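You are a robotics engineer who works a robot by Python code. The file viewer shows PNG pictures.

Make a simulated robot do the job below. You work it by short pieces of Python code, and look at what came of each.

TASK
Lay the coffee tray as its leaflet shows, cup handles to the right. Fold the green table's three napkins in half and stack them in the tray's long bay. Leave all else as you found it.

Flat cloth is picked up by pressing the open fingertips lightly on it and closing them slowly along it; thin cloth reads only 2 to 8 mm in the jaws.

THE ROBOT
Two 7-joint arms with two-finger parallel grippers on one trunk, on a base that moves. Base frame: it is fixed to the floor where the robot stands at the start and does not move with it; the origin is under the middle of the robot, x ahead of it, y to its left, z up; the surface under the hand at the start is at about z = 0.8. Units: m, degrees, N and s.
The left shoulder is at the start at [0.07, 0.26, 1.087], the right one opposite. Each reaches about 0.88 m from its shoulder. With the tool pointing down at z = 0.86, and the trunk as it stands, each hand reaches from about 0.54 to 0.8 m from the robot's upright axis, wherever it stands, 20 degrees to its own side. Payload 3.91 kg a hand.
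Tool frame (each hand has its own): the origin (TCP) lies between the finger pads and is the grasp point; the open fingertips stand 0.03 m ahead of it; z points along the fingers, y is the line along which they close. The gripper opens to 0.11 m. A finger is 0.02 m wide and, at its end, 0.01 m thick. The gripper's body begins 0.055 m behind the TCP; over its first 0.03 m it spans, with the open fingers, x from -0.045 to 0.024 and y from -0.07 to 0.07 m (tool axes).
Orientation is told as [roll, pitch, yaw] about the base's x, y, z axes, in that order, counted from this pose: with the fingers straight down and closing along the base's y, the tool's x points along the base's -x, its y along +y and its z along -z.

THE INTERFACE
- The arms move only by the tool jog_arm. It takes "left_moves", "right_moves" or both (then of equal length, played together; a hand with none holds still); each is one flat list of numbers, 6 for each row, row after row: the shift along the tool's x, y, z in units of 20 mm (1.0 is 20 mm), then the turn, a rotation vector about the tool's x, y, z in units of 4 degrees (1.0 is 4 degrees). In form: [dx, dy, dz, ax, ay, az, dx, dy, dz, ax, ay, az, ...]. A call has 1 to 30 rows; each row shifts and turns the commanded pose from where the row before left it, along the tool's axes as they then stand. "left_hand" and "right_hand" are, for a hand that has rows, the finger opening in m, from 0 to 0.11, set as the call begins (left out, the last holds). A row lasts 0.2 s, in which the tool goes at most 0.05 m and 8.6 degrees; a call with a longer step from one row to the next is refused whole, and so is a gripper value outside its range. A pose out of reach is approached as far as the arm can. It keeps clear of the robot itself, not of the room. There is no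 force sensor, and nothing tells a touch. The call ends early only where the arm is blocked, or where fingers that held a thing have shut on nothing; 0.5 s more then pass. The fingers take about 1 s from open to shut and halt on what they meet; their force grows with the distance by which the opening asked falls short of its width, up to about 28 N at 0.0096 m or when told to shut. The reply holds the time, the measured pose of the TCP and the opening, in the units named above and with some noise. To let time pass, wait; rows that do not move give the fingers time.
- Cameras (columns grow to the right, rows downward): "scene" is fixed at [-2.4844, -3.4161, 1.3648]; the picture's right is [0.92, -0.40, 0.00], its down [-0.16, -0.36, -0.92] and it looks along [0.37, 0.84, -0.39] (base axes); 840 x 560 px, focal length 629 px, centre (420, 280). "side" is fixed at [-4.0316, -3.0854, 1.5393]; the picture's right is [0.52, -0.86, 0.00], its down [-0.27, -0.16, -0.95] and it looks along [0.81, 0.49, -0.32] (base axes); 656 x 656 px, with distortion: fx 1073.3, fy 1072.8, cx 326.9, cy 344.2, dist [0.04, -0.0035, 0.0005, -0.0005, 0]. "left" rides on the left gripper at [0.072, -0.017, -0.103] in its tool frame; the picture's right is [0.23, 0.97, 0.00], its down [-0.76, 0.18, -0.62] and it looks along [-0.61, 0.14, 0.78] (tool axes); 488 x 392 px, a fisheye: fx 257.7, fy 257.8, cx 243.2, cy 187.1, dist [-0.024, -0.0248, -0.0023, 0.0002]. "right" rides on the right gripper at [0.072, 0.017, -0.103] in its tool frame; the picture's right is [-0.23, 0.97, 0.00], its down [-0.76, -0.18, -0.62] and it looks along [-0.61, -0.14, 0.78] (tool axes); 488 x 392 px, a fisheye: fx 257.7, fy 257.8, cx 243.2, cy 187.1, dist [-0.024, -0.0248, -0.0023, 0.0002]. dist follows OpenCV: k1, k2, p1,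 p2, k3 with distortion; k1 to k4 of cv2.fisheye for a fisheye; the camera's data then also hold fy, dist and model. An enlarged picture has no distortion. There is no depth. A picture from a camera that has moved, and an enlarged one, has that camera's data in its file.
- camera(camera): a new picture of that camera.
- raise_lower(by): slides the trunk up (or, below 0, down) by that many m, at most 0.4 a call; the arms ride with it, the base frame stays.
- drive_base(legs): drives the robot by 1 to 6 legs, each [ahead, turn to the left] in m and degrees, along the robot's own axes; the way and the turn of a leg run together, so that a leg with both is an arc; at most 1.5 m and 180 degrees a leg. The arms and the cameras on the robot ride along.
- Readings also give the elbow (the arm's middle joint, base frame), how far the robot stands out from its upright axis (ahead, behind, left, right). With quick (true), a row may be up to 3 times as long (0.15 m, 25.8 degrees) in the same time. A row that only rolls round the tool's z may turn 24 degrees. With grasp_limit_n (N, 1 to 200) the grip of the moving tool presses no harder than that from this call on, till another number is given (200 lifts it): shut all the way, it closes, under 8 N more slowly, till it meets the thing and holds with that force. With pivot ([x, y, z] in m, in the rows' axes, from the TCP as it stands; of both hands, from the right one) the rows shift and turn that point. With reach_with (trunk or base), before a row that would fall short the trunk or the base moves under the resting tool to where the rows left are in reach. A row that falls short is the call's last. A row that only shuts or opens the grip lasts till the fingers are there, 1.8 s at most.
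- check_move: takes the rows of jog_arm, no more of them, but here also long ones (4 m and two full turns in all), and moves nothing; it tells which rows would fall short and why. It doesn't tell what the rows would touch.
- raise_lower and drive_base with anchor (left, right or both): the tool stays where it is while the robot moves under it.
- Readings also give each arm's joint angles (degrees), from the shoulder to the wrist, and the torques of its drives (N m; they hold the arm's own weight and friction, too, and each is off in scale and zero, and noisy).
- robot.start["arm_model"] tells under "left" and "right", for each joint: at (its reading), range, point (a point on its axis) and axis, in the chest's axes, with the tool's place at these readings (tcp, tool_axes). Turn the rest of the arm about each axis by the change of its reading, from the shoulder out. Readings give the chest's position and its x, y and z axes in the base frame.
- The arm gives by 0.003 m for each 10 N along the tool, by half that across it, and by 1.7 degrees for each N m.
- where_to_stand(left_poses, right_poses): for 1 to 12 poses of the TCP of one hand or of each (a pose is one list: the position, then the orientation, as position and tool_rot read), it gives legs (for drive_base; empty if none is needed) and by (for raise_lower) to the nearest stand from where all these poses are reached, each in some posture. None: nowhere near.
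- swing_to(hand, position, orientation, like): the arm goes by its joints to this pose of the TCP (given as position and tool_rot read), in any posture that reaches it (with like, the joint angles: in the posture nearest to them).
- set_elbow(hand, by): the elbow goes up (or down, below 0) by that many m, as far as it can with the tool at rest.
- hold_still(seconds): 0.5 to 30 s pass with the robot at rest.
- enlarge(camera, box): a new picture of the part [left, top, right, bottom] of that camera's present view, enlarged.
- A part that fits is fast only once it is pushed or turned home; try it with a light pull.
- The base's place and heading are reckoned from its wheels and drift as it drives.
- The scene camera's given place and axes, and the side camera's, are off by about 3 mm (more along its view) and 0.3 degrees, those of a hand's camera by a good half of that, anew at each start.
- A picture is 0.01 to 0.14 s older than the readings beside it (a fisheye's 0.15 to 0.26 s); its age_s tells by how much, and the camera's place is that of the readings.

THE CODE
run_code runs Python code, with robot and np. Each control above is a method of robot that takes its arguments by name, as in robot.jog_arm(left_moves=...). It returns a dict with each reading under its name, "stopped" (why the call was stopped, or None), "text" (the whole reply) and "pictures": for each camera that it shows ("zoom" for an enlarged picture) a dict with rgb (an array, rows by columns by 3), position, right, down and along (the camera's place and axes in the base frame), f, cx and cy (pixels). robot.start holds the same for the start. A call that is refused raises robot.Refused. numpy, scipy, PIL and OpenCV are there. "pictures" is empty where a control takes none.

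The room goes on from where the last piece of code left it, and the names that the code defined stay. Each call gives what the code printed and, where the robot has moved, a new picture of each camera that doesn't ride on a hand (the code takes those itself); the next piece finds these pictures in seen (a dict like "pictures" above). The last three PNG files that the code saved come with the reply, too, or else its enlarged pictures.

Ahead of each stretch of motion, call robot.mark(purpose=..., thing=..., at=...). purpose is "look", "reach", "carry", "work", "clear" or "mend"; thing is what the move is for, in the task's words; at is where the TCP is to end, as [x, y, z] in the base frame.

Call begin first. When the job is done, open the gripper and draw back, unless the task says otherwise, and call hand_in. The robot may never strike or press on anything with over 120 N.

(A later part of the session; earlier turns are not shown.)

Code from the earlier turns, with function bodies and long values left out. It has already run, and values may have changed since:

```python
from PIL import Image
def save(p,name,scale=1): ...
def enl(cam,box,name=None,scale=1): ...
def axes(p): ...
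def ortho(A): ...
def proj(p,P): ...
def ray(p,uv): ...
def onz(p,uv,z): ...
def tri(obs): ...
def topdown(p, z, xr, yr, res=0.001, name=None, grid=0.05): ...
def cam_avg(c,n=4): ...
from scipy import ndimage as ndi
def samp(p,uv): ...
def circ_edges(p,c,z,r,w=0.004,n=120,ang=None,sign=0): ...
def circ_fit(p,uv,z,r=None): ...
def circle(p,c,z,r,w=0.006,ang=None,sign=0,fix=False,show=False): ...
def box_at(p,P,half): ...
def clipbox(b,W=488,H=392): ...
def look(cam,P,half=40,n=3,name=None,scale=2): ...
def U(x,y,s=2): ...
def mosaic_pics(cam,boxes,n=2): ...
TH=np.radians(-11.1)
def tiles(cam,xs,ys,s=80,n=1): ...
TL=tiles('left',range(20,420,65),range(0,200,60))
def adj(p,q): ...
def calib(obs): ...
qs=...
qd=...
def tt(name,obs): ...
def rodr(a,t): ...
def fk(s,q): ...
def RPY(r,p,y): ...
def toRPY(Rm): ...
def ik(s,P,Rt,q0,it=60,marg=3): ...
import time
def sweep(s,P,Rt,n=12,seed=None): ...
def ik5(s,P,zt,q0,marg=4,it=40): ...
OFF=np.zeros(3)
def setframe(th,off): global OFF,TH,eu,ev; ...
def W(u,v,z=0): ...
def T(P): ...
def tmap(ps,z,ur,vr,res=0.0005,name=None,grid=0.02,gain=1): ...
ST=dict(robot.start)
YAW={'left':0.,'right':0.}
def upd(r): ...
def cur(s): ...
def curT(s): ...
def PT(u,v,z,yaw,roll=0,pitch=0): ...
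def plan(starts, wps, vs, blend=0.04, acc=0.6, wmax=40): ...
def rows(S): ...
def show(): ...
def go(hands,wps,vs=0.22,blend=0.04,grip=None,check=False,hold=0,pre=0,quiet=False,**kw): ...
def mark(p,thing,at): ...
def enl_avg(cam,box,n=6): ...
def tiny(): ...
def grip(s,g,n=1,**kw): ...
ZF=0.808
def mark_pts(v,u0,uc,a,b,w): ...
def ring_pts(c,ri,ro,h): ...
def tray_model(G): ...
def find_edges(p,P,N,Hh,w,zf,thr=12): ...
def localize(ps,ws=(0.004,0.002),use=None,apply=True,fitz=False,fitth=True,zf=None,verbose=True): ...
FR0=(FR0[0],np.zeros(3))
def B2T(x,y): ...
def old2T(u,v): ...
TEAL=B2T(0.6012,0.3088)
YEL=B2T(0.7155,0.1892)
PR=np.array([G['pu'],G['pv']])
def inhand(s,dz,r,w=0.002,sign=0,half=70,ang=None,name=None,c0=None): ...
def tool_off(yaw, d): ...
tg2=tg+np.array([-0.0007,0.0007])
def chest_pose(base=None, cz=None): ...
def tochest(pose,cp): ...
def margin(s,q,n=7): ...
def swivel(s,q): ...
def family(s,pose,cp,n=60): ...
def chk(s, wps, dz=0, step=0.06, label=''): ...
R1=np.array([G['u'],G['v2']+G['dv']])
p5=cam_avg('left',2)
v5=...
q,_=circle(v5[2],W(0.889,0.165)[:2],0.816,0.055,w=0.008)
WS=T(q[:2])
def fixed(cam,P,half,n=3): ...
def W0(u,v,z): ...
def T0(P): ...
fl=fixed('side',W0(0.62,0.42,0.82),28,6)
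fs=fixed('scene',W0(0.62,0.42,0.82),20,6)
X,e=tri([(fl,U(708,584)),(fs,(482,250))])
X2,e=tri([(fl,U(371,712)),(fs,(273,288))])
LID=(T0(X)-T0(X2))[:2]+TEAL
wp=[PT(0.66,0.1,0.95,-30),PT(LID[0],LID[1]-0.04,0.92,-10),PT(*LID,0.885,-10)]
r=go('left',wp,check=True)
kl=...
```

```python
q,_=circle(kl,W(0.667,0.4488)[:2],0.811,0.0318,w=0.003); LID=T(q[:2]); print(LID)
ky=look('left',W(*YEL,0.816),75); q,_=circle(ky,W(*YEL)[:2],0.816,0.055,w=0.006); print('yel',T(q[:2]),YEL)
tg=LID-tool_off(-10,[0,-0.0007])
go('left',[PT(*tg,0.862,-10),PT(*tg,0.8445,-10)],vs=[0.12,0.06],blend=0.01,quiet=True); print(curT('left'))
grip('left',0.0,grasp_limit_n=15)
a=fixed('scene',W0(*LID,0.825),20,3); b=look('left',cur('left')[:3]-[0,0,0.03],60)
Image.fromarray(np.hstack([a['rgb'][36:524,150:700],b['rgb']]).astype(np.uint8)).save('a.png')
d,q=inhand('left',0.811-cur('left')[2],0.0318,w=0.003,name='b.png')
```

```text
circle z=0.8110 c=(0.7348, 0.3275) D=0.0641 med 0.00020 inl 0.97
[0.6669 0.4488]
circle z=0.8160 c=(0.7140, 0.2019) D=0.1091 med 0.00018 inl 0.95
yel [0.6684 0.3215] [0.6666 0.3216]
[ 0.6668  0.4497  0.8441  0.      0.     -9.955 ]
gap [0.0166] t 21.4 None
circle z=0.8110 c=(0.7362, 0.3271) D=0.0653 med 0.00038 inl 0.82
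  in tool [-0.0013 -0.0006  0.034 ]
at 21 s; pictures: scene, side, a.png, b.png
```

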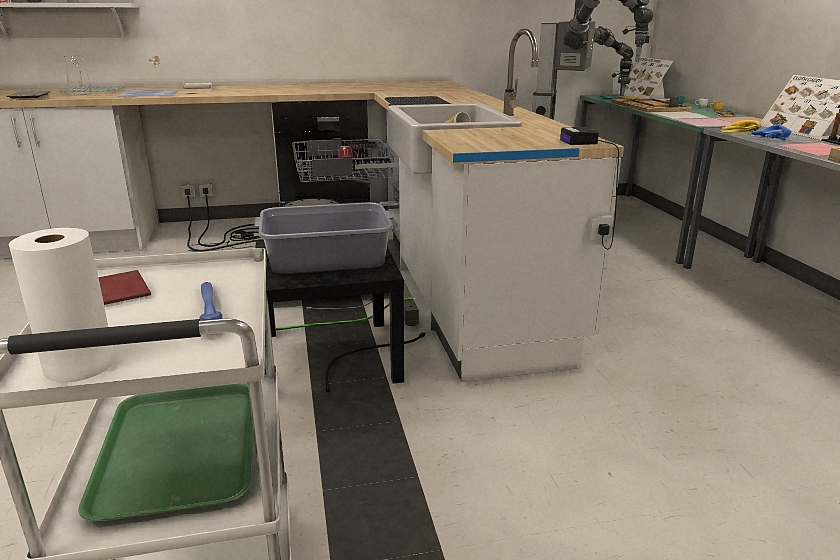

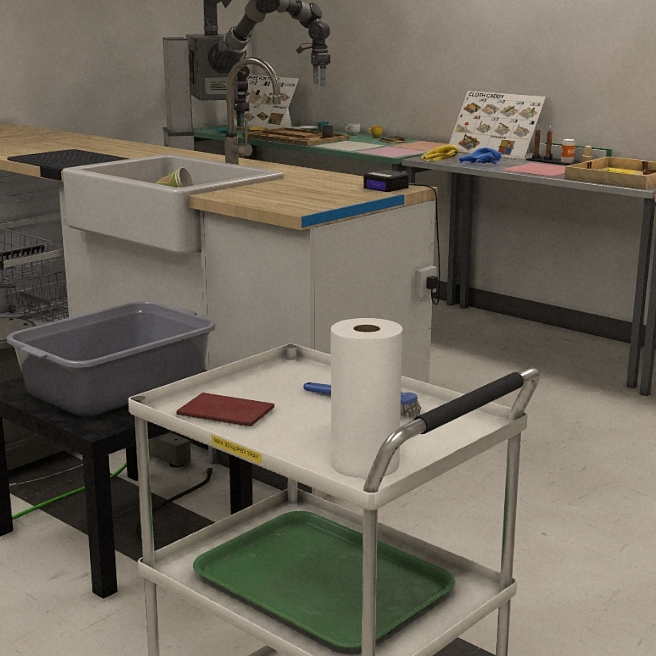

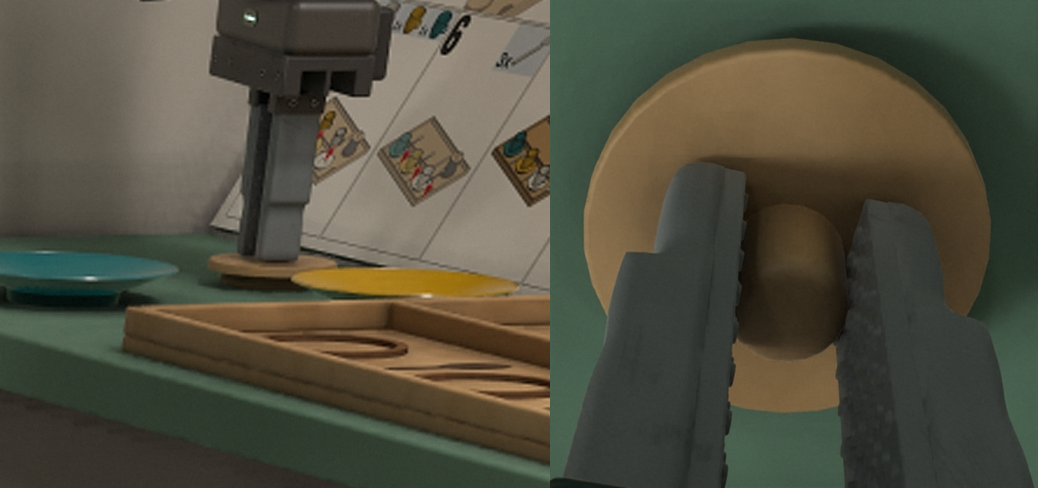

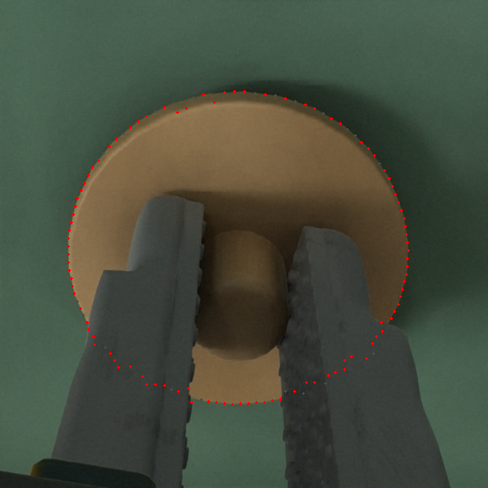

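```python
PTOP=np.array([0.690,-0.1542]); tg=PTOP-tool_off(-42,[-0.001,-0.0006])
wp=[PT(*LID,0.90,-10),PT(0.65,0.2,0.935,-25),PT(*tg,0.94,-42),PT(*tg,0.921,-42)]
r=go('left',wp,check=True)
if 'every row' in r['text']:
    mark('carry','lid',W(*tg,0.906))
    go('left',wp,vs=[0.15,0.22,0.22,0.08],blend=[0.04,0.1,0.03,0])
    a=fixed('side',W0(*PR,0.86),20,3); b=look('left',cur('left')[:3]-[0,0,0.05],60); c=fixed('scene',W0(*PR,0.86),14,3)
    Image.fromarray(np.hstack([a['rgb'][84:572,100:556],c['rgb'][36:524,220:620],b['rgb']]).astype(np.uint8)).save('a.png')
    localize([b,look('left',W(0.6,-0.17,ZF),50)],apply=False,fitth=False)
```

```text
18 rows: every row is in reach
left T [  0.6913  -0.1526   0.9223   0.1     -0.1    -41.655 ] gap 0.0166 q [95.5, 15.1, -119.4, 54.7, -69.5, 20.0, 123.2]
right T [  0.1216  -0.6193   1.1619   0.1      0.     -33.055 ] gap 0.1101 q [-20.4, 138.0, 16.5, 111.5, -60.1, 36.2, 137.6]
t 25.5 base [0.002, -0.0002, -43.3] chest z 1.2302 stopped None
loc: shift [0.0004 0.0013] at [ 0.625 -0.179] dth -0.00 zf 0.8080 n 59 med 0.00028 ids [ 0  0  0  0 26  0 31]
at 25 s; pictures: scene, side, a.png
```

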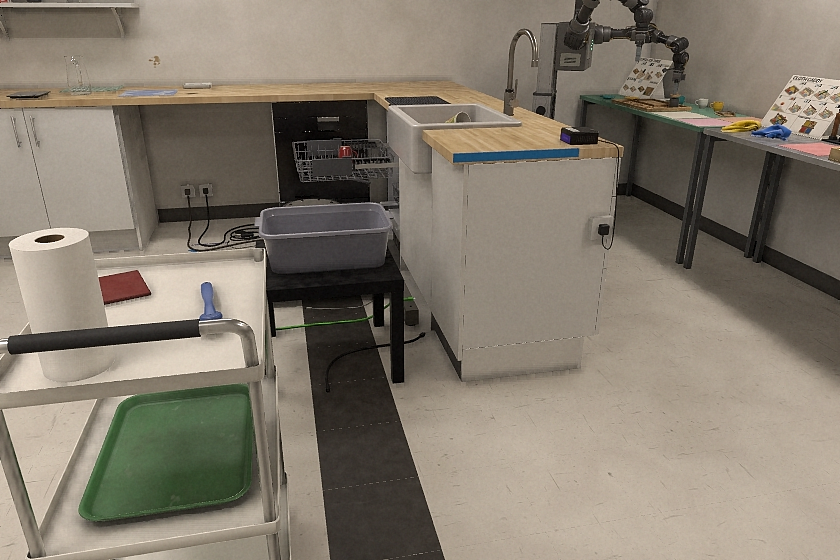

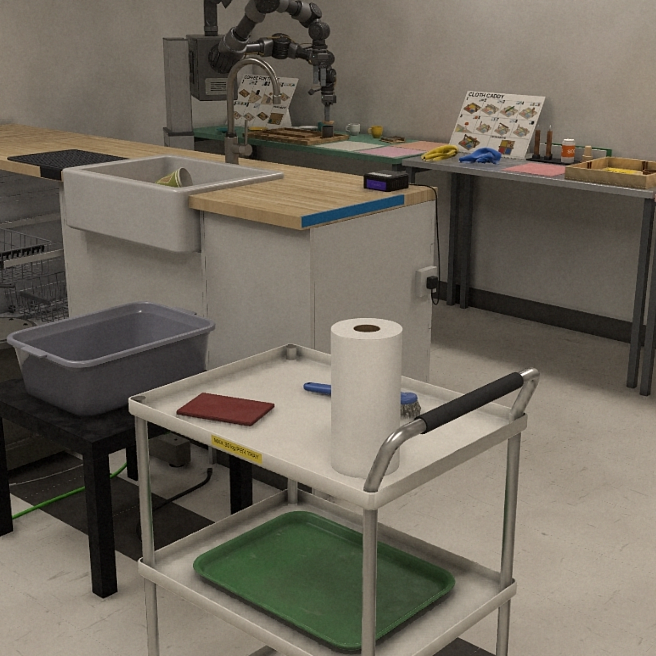

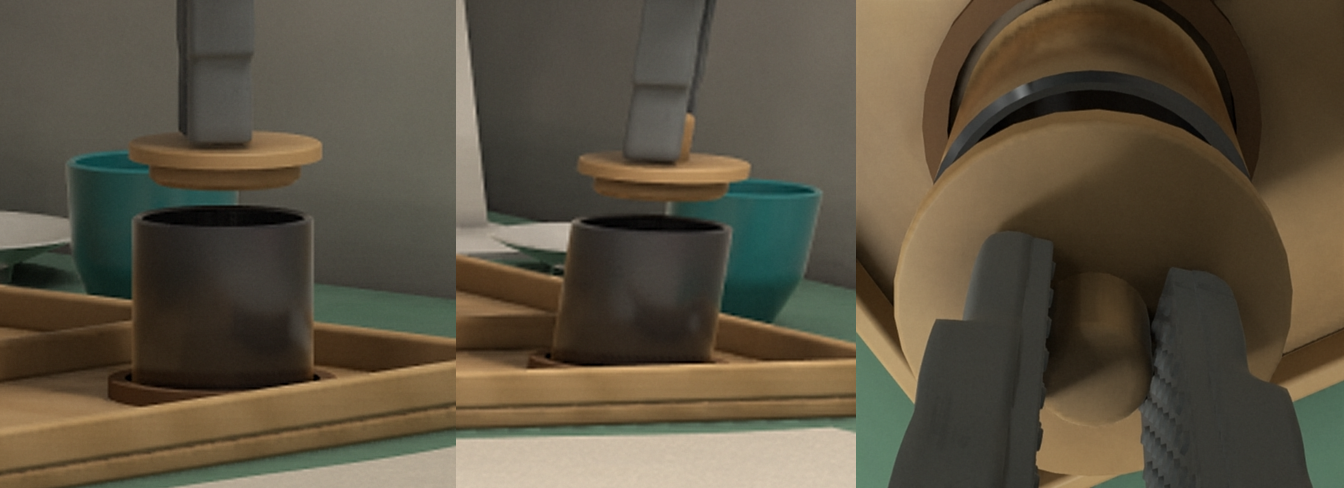

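```python
c=cur('left'); a0=np.degrees(TH)-42+180
q1,_=circle(b,W(*PTOP)[:2],0.868,0.0268,w=0.0015,ang=(a0-28,a0+28),sign=1,fix=True); print('pot',T(q1[:2]))
for dz in(0.034,0.036):
    q2,_=circle(b,c[:2],c[2]-dz,0.0322,w=0.002,ang=(a0-100,a0+100)); print('disc',T(q2[:2]))
q2,_=circle(b,c[:2],c[2]-0.037,0.032,w=0.002,ang=(a0-60,a0+60),fix=True); print('disc',T(q2[:2]))
tiny()
```

```text
code7:18: RuntimeWarning: Mean of empty slice.
  P=onz(p,uv,z)[:,:2]; c0=P.mean(0)
numpy/_core/_methods.py:136: RuntimeWarning: invalid value encountered in divide
  ret = um.true_divide(
Traceback (most recent call last):
  File "code31", line 3, in <module>
    q1,_=circle(b,W(*PTOP)[:2],0.868,0.0268,w=0.0015,ang=(a0-28,a0+28),sign=1,fix=True); print('pot',T(q1[:2]))
         ~~~~~~^^^^^^^^^^^^^^^^^^^^^^^^^^^^^^^^^^^^^^^^^^^^^^^^^^^^^^^^^^^^^^^^^^^^^^^^
  File "code7", line 28, in circle
    q,e,fr=circ_fit(p,uv,z,r0 if fix else None); c=q[:2]; r=q[2]
           ~~~~~~~~^^^^^^^^^^^^^^^^^^^^^^^^^^^^
  File "code7", line 22, in circ_fit
    s=least_squares(lambda q:np.hypot(*(P-q[:2]).T)-r,[*c0],loss='cauchy',f_scale=0.0004); q=np.r_[s.x,r]
ValueError: Initial guess is outside of provided bounds
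at 25 s; pictures: none, as the robot has not moved
```

```python
tmap([b],0.868,(0.645,0.735),(-0.2,-0.11),res=0.00015,name='a.png',grid=0.005)
for dz in(0.034,0.036):
    q2,_=circle(b,c[:2],c[2]-dz,0.0322,w=0.003,ang=(a0-100,a0+100)); print('disc',T(q2[:2]))
uv=np.array([(1097-856,90),(1010-856,111),(974-856,137),(1180-856,110),(1230-856,152)],float)
print(T(circ_fit(b,uv,0.868,0.0268)[0][:2]))
```

```text
circle z=0.8883 c=(0.6529, -0.2700) D=0.0644 med 0.00015 inl 0.88
disc [ 0.6915 -0.1537]
circle z=0.8863 c=(0.6538, -0.2707) D=0.0653 med 0.00015 inl 0.88
disc [ 0.6924 -0.1543]
[ 0.6364 -0.1594]
at 25 s; pictures: a.png
```

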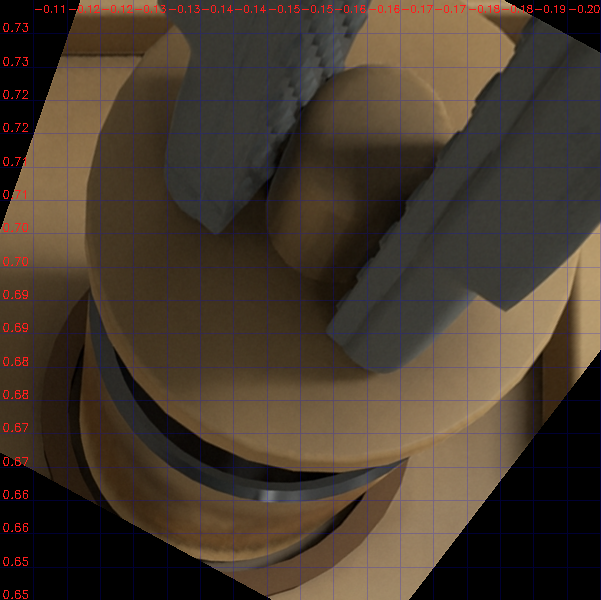

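```python
ct=curT('left'); tg=ct[:2]+[-0.0022,0.0002]
go('left',[PT(*tg,0.915,-42),PT(*tg,0.9055,-42)],vs=[0.04,0.025],blend=0.003,quiet=True); print(curT('left'),ST['left_joint torques'])
a=fixed('side',W0(*PR,0.86),20,3); b=look('left',cur('left')[:3]-[0,0,0.05],60); c=fixed('scene',W0(*PR,0.86),14,3)
Image.fromarray(np.hstack([a['rgb'][84:572,100:556],c['rgb'][36:524,220:620],b['rgb']]).astype(np.uint8)).save('a.png')
```

```text
[  0.6892  -0.1532   0.9057   0.1      0.     -42.155 ] [26.69, 1.24, 5.03, -1.62, 0.17, -0.05, 0.15]
at 27 s; pictures: scene, side, a.png
```

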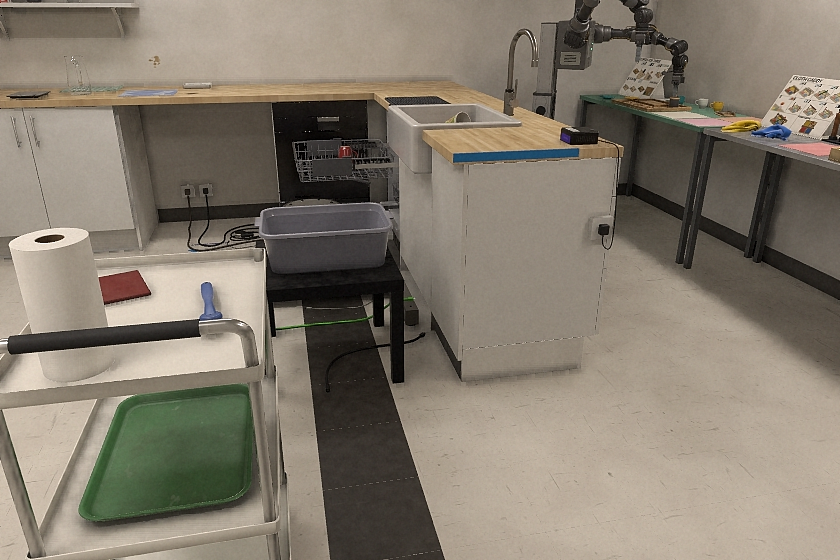

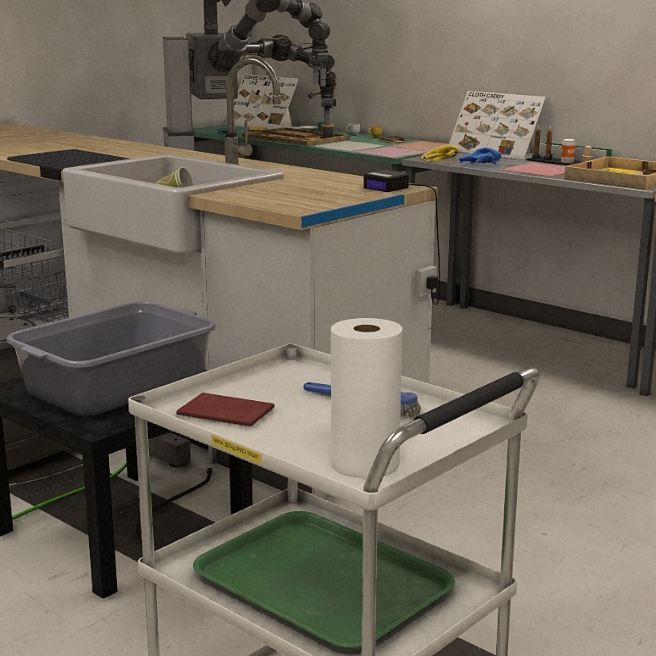

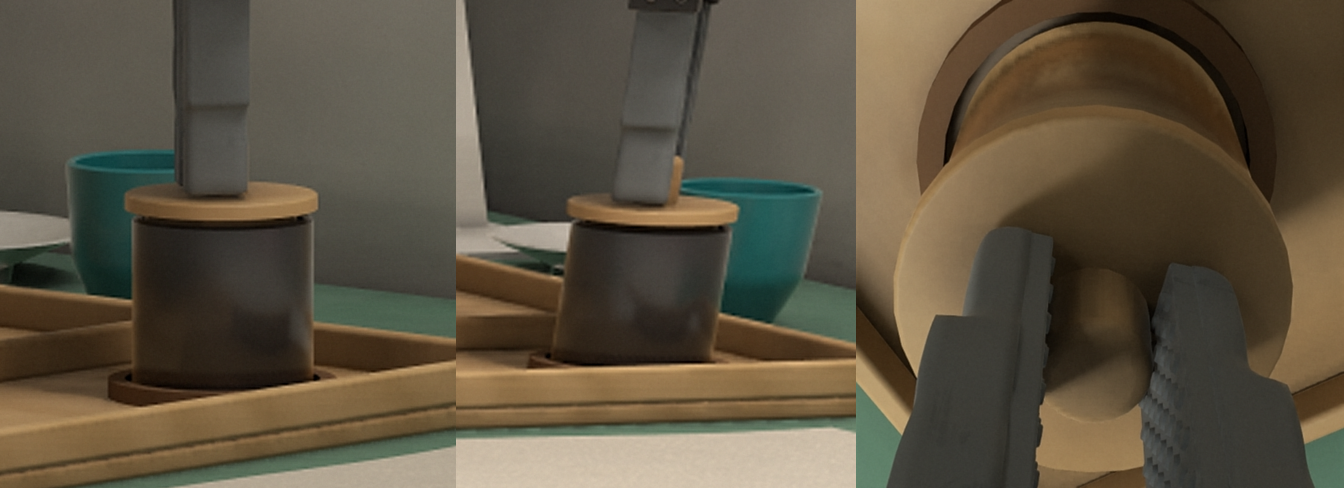

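```python
ct=curT('left')
go('left',[PT(ct[0]+0.0002,ct[1],0.9040,-42)],vs=0.02,quiet=True); print(curT('left'))
mark('clear','lid',W(ct[0],ct[1],0.95))
grip('left',0.04)
SY=-45
def xdir(yaw): return RPY(0,0,yaw)[:2,0]
pre=TEAL-xdir(SY)*0.028
wp=[PT(ct[0],ct[1],0.955,-42),PT(0.62,0.15,0.93,-43),PT(*pre,0.89,SY),PT(*pre,0.865,SY)]
r=go('left',wp,check=True)
if 'every row' in r['text']:
    go('left',wp[:1],vs=0.15,quiet=True) if False else None
    mark('reach','teal saucer',W(*TEAL,0.836))
    go('left',wp,vs=[0.15,0.22,0.22,0.1],blend=[0.025,0.1,0.03,0],grip=0.11)
    a=fixed('side',W0(*PR,0.86),20,3)
    kt=look('left',W(*TEAL,0.816),100); 
    Image.fromarray(np.hstack([a['rgb'][84:572,100:556],kt['rgb']]).astype(np.uint8)).save('a.png')
    for z in(0.815,0.816,0.817): q,_=circle(kt,W(*TEAL)[:2],z,0.055,w=0.005); print(T(q[:2]),TEAL)
```

```text
[  0.6894  -0.1535   0.9042   0.1     -0.1    -42.155 ]
gap [0.0397] t 27.9 None
17 rows: every row is in reach
left T [  0.55     0.3984   0.8662   0.2      0.1    -44.755 ] gap 0.1098 q [92.7, 101.1, -115.1, 106.1, -68.6, -6.8, 82.1]
right T [  0.1217  -0.6198   1.1616   0.1      0.     -33.055 ] gap 0.1101 q [-21.0, 137.6, 16.5, 112.0, -59.7, 35.3, 138.0]
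t 31.7 base [0.0021, -0.0002, -43.3] chest z 1.2366 stopped None
circle z=0.8150 c=(0.5978, 0.3193) D=0.1083 med 0.00020 inl 0.96
[0.5334 0.4166] [0.5317 0.4173]
circle z=0.8160 c=(0.5976, 0.3195) D=0.1076 med 0.00020 inl 0.96
[0.5331 0.4168] [0.5317 0.4173]
circle z=0.8170 c=(0.5973, 0.3197) D=0.1069 med 0.00020 inl 0.96
[0.5328 0.4169] [0.5317 0.4173]
at 32 s; pictures: scene, side, a.png
```

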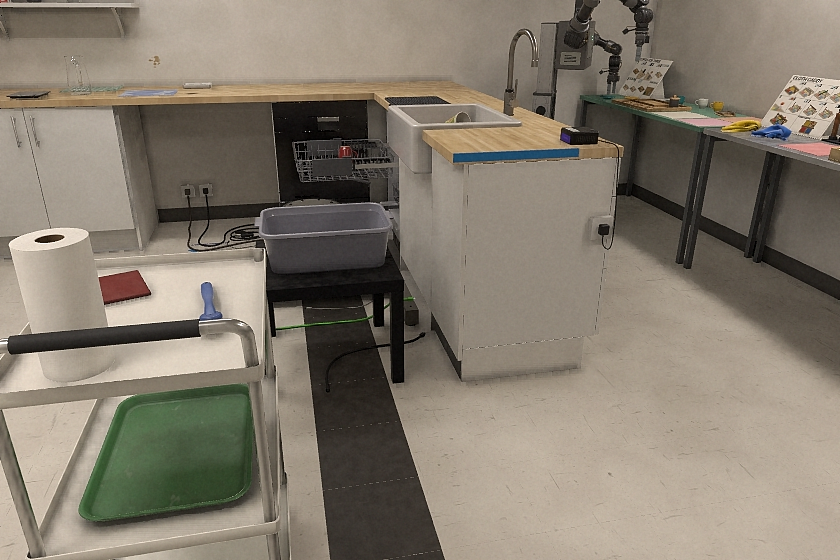

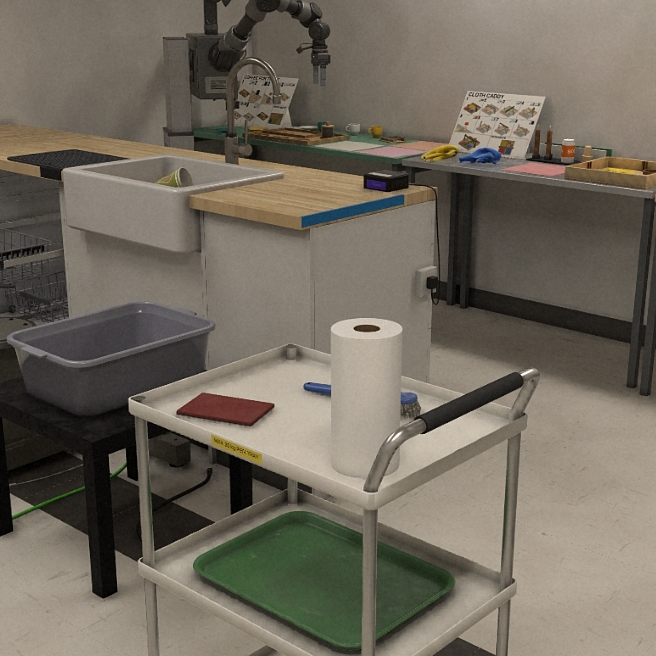

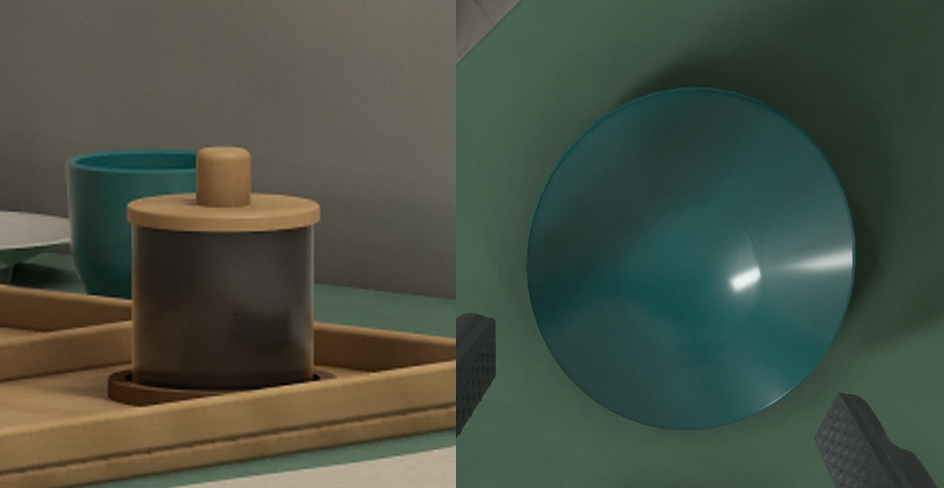

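```python
kt2=look('left',W(*TEAL,0.816),90); print(kt['age_s'],kt2['age_s'],kt['position'],kt2['position'])
q,_=circle(kt2,W(*TEAL)[:2],0.816,0.055,w=0.005); print(T(q[:2]),TEAL)
time.sleep(0.5)
kt2=look('left',W(*TEAL,0.816),90); print(kt2['age_s'],kt2['position'])
q,_=circle(kt2,W(*TEAL)[:2],0.816,0.055,w=0.005); print(T(q[:2]),TEAL)
tiny()
```

```text
0.222 0.222 [0.5547 0.3474 0.9696] [0.5547 0.3474 0.9696]
circle z=0.8160 c=(0.5976, 0.3194) D=0.1075 med 0.00017 inl 0.96
[0.5332 0.4167] [0.5317 0.4173]
0.222 [0.5547 0.3474 0.9696]
circle z=0.8160 c=(0.5976, 0.3195) D=0.1075 med 0.00016 inl 0.95
[0.5332 0.4168] [0.5317 0.4173]
at 32 s; pictures: t.png
```

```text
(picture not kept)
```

```python
upd(robot.hold_still(seconds=0.5)); print(curT('left'))
kt2=look('left',W(*TEAL,0.816),90); print(kt2['age_s'],kt2['position'])
q,_=circle(kt2,W(*TEAL)[:2],0.816,0.055,w=0.005); print(T(q[:2]),TEAL)
tiny()
```

```text
[  0.5498   0.3982   0.8665   0.2      0.1    -44.655 ]
0.233 [0.5544 0.3473 0.9698]
circle z=0.8160 c=(0.5982, 0.3188) D=0.1104 med 0.00017 inl 0.96
[0.5339 0.4162] [0.5317 0.4173]
at 32 s; pictures: scene, side, t.png
```

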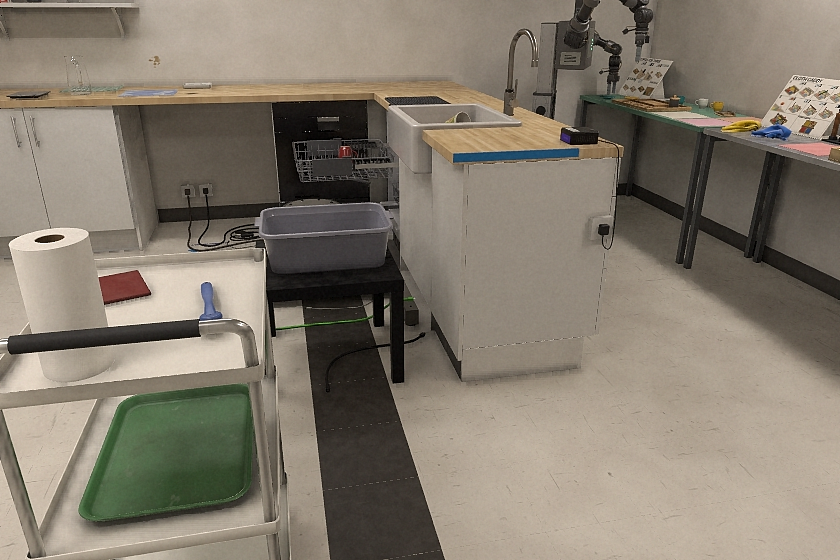

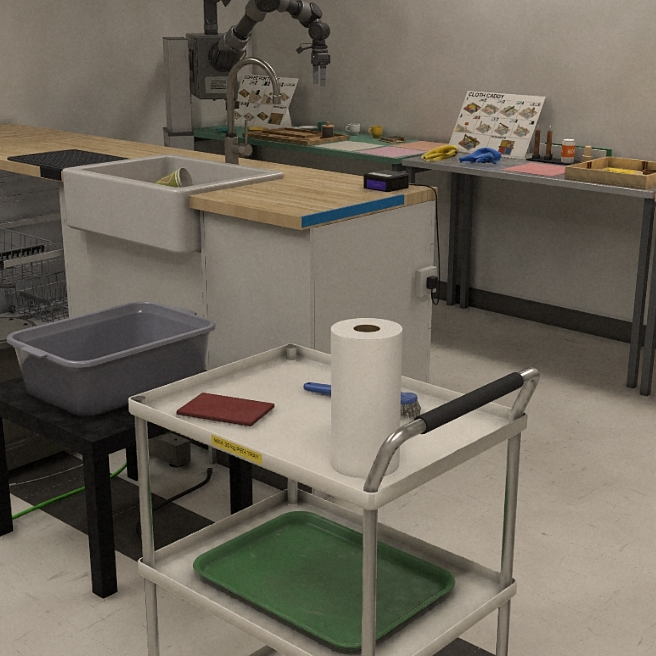

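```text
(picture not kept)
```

```python
TEAL=np.array([0.5338,0.4163])
def ydir(yaw): return RPY(0,0,yaw)[:2,1]
cen=TEAL+ydir(SY)*0.0006
go('left',[PT(*(cen-xdir(SY)*0.028),0.8365,SY)],vs=0.06,hold=2,quiet=True); print(curT('left'))
kt3=look('left',W(*TEAL,0.816),115); save(kt3,'a.png',2)
q,_=circle(kt3,W(*TEAL)[:2],0.8165,0.055,w=0.004); c=cur('left'); print(T(q[:2]),'in tool',RPY(*c[3:]).T@(np.r_[q[:2],0.8165]-c[:3]))
a=fixed('scene',W0(*TEAL,0.82),16,3); save(a,'b.png')
```

```text
[  0.5534   0.3963   0.8365   0.2      0.1    -45.155 ]
circle z=0.8165 c=(0.5974, 0.3191) D=0.1100 med 0.00017 inl 0.91
[0.5331 0.4164] in tool [ 0.0285 -0.0004  0.02  ]
at 33 s; pictures: scene, side, a.png, b.png
```

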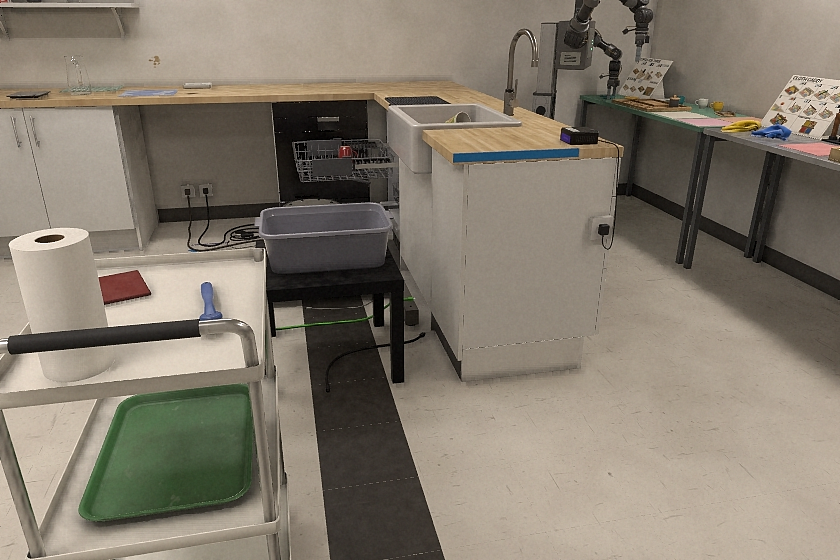

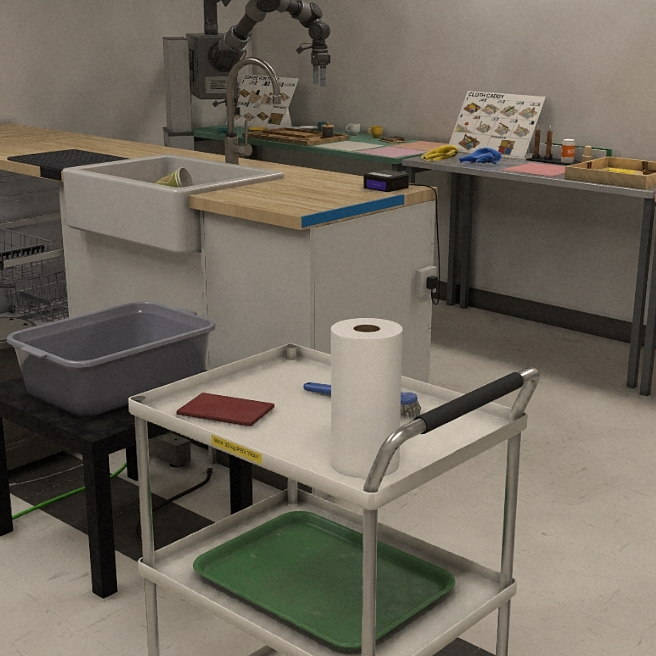

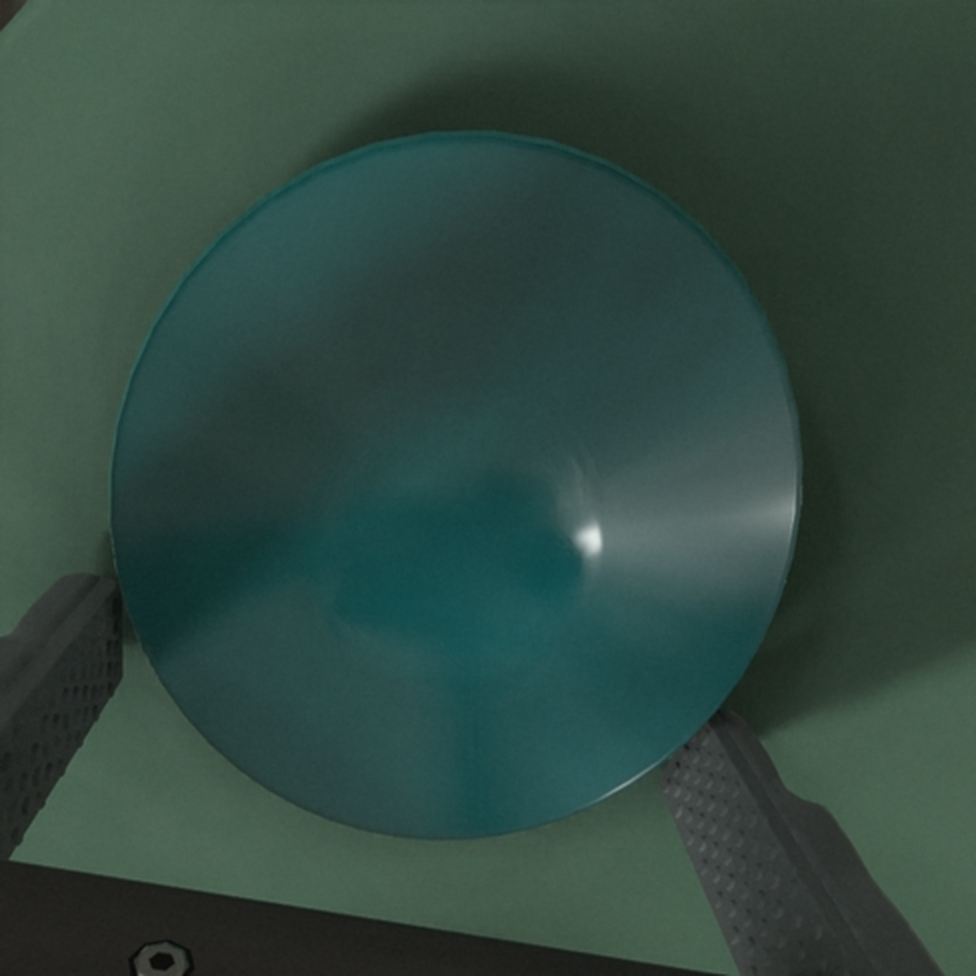

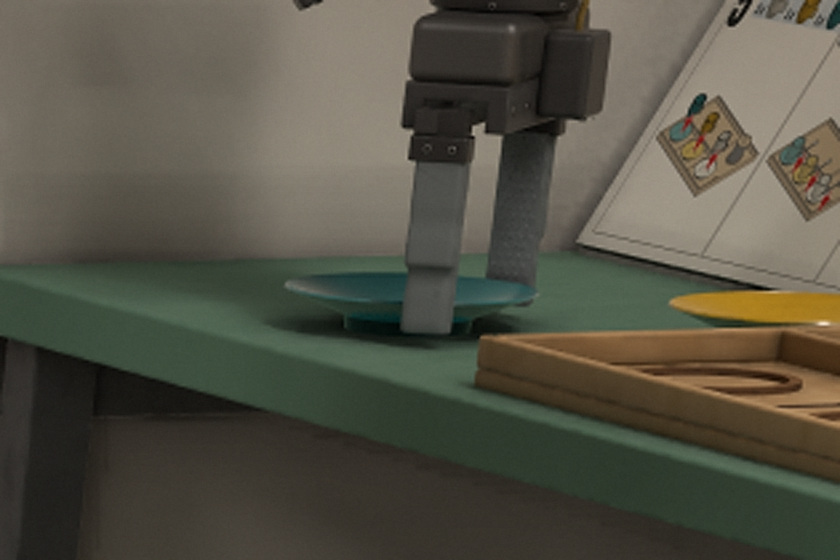

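```python
def rel(s,d,v,hold=2,grip=None,**kw):
    c=cur(s); t=c.copy(); t[:3]+=RPY(0,0,c[5])@np.asarray(d,float); return go(s,[t],vs=v,hold=hold,quiet=True,grip=grip,**kw)
def saucer_in(s,dz,x0=0.0,name=None,w=0.006):
    c=cur(s); P=c[:3]+RPY(*c[3:])@[x0,0,0]+[0,0,dz]; k=look(s,P,115,n=2)
    q,_=circle(k,P[:2],P[2],0.055,w=w); d=RPY(*c[3:]).T@(np.r_[q[:2],P[2]]-c[:3]); print('  at',T(q[:2]),'in tool',d)
    if name: save(k,name,1.5)
    return d,T(q[:2]),k
rel('left',[0.029,0.0002,0],0.025); print(curT('left'),ST['left_finger_gap'])
d,P,k=saucer_in('left',-0.02,x0=0.004,name='a.png',w=0.009)
```

```text
[  0.5331   0.417    0.837    0.2      0.     -45.155 ] 0.1098
circle z=0.8170 c=(0.5971, 0.3193) D=0.1103 med 0.00023 inl 0.75
  at [0.5327 0.4165] in tool [-0.0001 -0.0007  0.02  ]
at 35 s; pictures: scene, side, a.png
```

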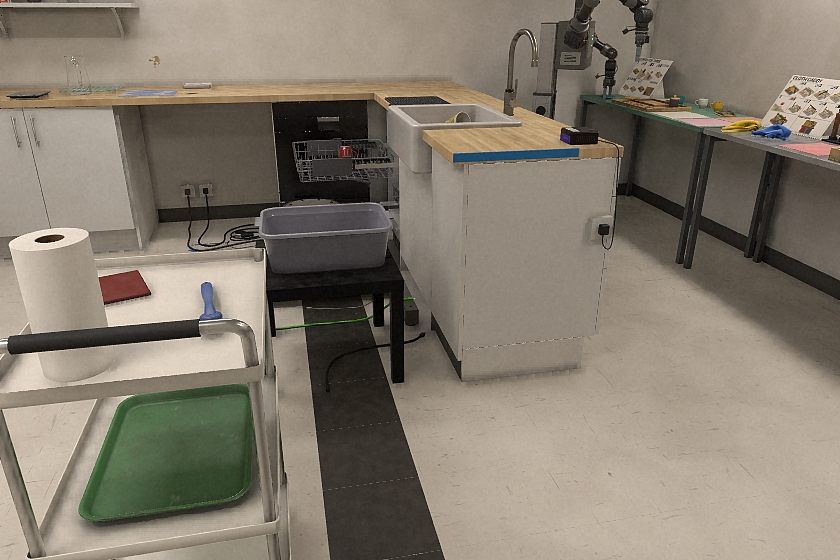

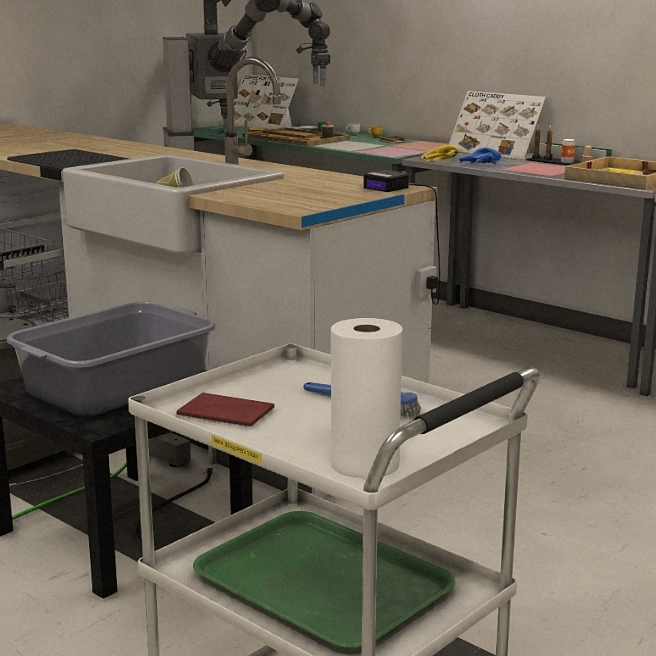

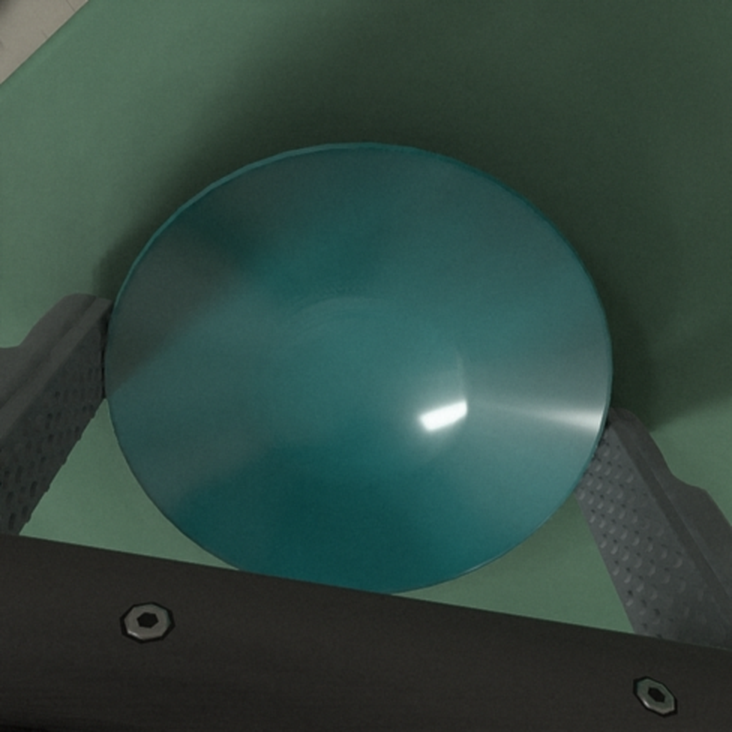

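```python
grip('left',0.0,grasp_limit_n=15)
mark('carry','teal saucer',W(*R1,0.845))
rel('left',[0,0,-0.04],0.08); print(curT('left'),ST['left_finger_gap'])
d,P,k=saucer_in('left',-0.02)
a=fixed('scene',W0(*TEAL,0.84),16,3)
Image.fromarray(np.hstack([a['rgb'][36:524,150:700],k['rgb']]).astype(np.uint8)).save('a.png')
```

```text
gap [0.1072] t 35.8 None
[  0.5335   0.4168   0.8765   0.2      0.     -45.155 ] 0.1072
circle z=0.8565 c=(0.5980, 0.3185) D=0.1098 med 0.00023 inl 0.71
  at [0.5337 0.4159] in tool [-0.0008 -0.0005  0.02  ]
at 37 s; pictures: scene, side, a.png
```

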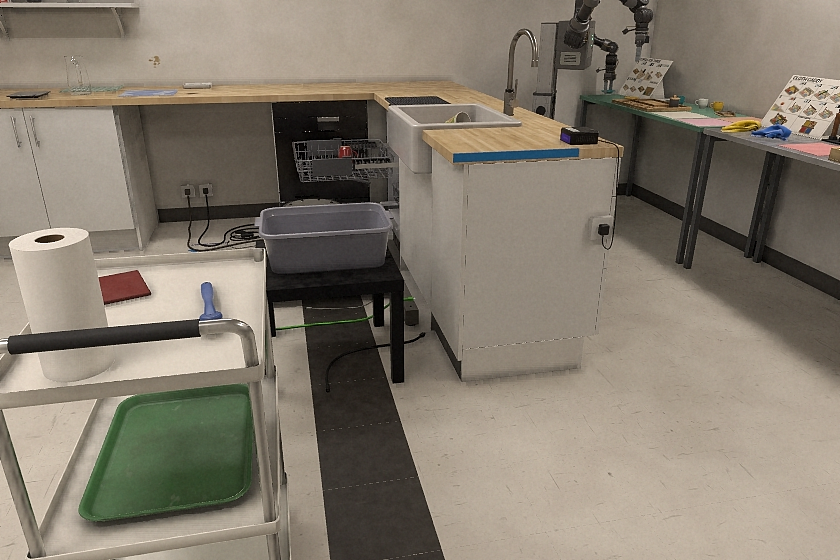

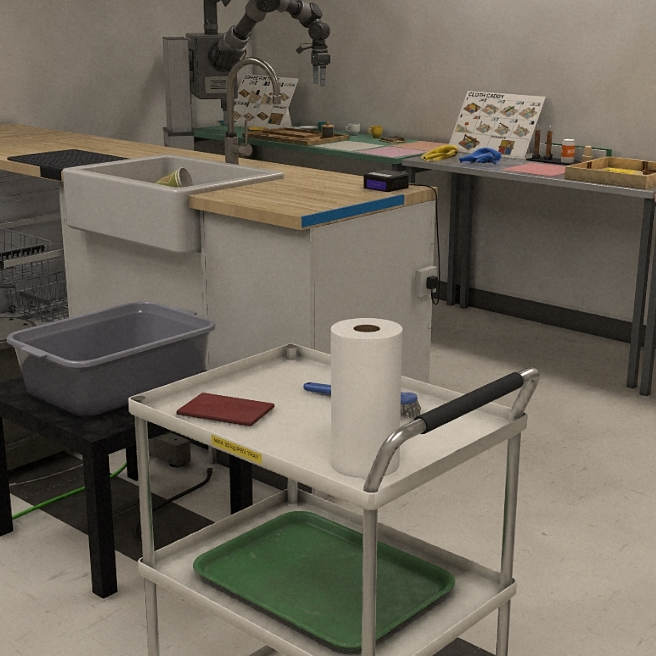

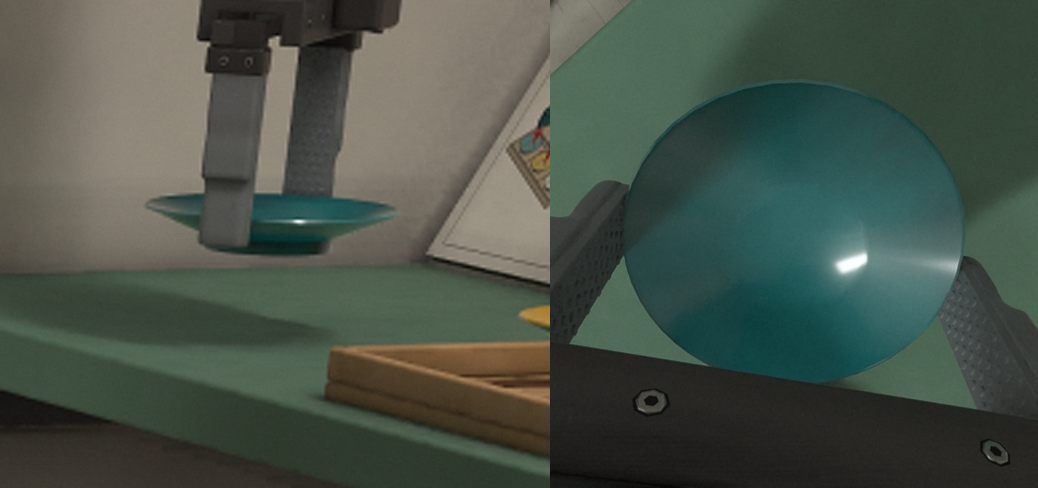

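```python
tg=R1-tool_off(SY,[-0.0005,-0.0006])
wp=[PT(tg[0],tg[1]+0.01,0.88,SY),PT(*tg,0.866,SY)]
r=go('left',wp,check=True)
if 'every row' in r['text']:
    go('left',wp,vs=[0.18,0.08],blend=0.03,hold=2)
    vv=[look('left',W(0.535,0.087,ZF),60),look('left',W(0.535,0.015,ZF),50),look('left',W(0.57,0.087,ZF),50)]
    p=cam_avg('left',1)
    localize(vv,apply=False,fitz=True); localize(vv)
    d,P,k=saucer_in('left',-0.02)
    tmap(vv+[p],ZF,(0.44,0.66),(-0.08,0.26),res=0.0004,name='a.png')
```

```text
8 rows: every row is in reach
left T [  0.5356   0.1606   0.8669  -0.1     -0.2    -45.055 ] gap 0.1072 q [88.8, 69.2, -113.9, 123.4, -68.8, -13.9, 129.7]
right T [  0.1216  -0.6195   1.1618   0.1      0.     -33.055 ] gap 0.1101 q [-20.9, 137.6, 16.5, 112.0, -59.7, 35.3, 138.0]
t 39.4 base [0.002, -0.0002, -43.3] chest z 1.2364 stopped None
loc: shift [0.0034 0.    ] at [0.529 0.056] dth 2.07 zf 0.8074 n 27 med 0.00033 ids [ 5  0  0 20  0  0  0]
loc: shift [0.0033 0.0005] at [0.529 0.056] dth 2.03 zf 0.8080 n 27 med 0.00023 ids [ 5  0  0 20  0  0  0]
circle z=0.8469 c=(0.5546, 0.0663) D=0.1103 med 0.00017 inl 0.71
  at [0.5358 0.1592] in tool [-0.0003 -0.0006  0.02  ]
at 39 s; pictures: scene, side, a.png
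```

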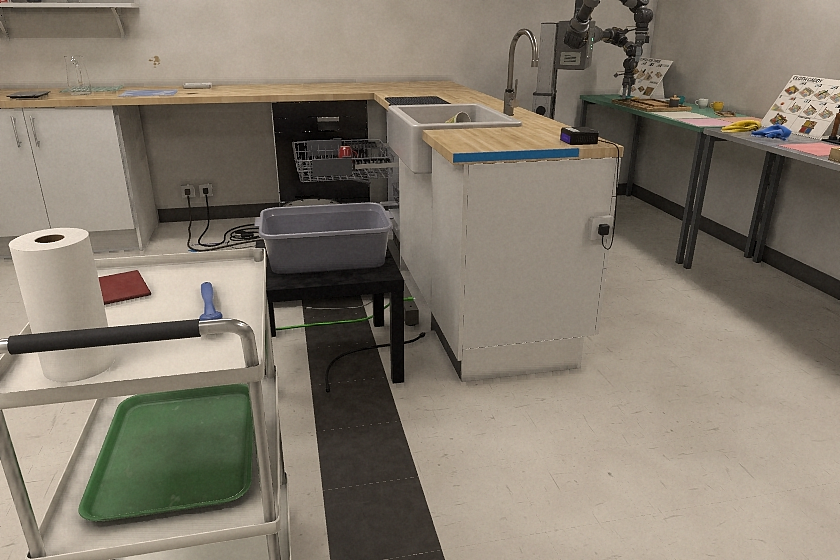

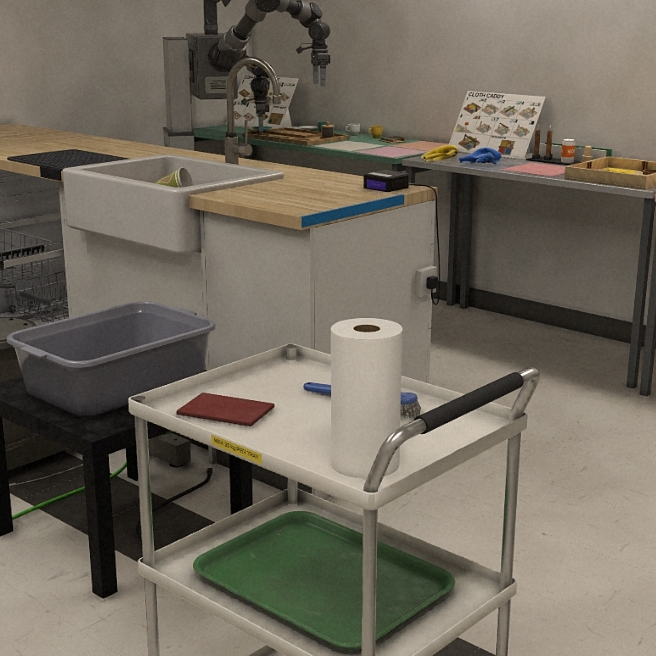

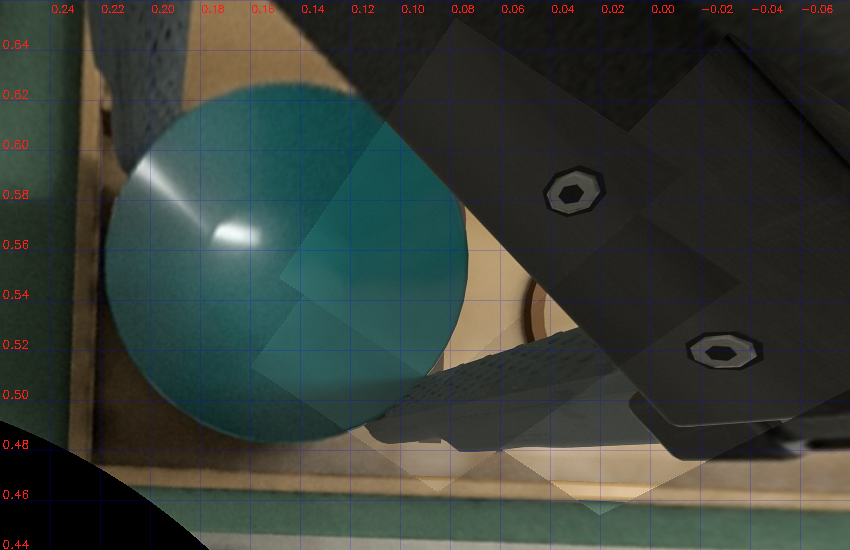

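```python
th=np.radians(YAW['left']+45.055); setframe(th,[0,0]); setframe(th,(cur('left')[:3]-W(0.5356,0.1606))[:2]); print(np.degrees(TH),OFF,curT('left'))
FR1=(TH,OFF.copy())
def profile(ps,z,axis,rng,other):
    # mean brightness across a wall: axis 'u' or 'v'
    ur,vr=(rng,other) if axis=='u' else (other,rng)
    im=tmap(ps,z,ur,vr,res=0.0001,grid=0).astype(float)
    pr=np.median(im,axis=1 if axis=='u' else 0); x=np.arange(rng[1],rng[0],-0.0001)[:len(pr)]
    g=np.linalg.norm(ndi.gaussian_filter1d(pr,3,axis=0,order=1),axis=1)
    from scipy.signal import find_peaks
    pk,_=find_peaks(g,height=g.max()*0.25,distance=10); return [(round(x[i],4),round(g[i],1)) for i in pk]
vw=[look('left',W(0.466,0.12,0.82),50),look('left',W(0.53,0.226,0.82),50),look('left',W(0.58,0.226,0.82),40)]
def both(axis,rng,other,z=0.82,ps=None):
    now=profile(ps or vw,z,axis,rng,other); fr=(TH,OFF.copy()); setframe(*FR0); ref_=profile(TL,z,axis,rng,other); setframe(*fr)
    print(axis,'now',[(float(a),float(b)) for a,b in now]); print('  ref',[(float(a),float(b)) for a,b in ref_])
both('u',(0.455,0.478),(0.10,0.15)); both('v',(0.212,0.238),(0.51,0.56))
tmap(vw+vv+[p],0.82,(0.45,0.63),(0.05,0.25),res=0.0003,name='a.png',grid=0.01);
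```

```text
-10.145000000000003 [-0.0006  0.0032  0.    ] [  0.5356   0.1606   0.8669  -0.1     -0.2    -45.055 ]
u now [(0.472, 3.6), (0.4704, 4.3), (0.465, 9.6)]
  ref [(0.4696, 3.7), (0.4632, 5.0), (0.4614, 7.6), (0.4603, 2.6)]
v now [(0.2293, 10.1), (0.2234, 3.2), (0.2223, 3.4), (0.2209, 4.7), (0.2169, 4.0)]
  ref [(0.2295, 10.8), (0.2246, 3.5), (0.2234, 3.8)]
at 39 s; pictures: a.png
```

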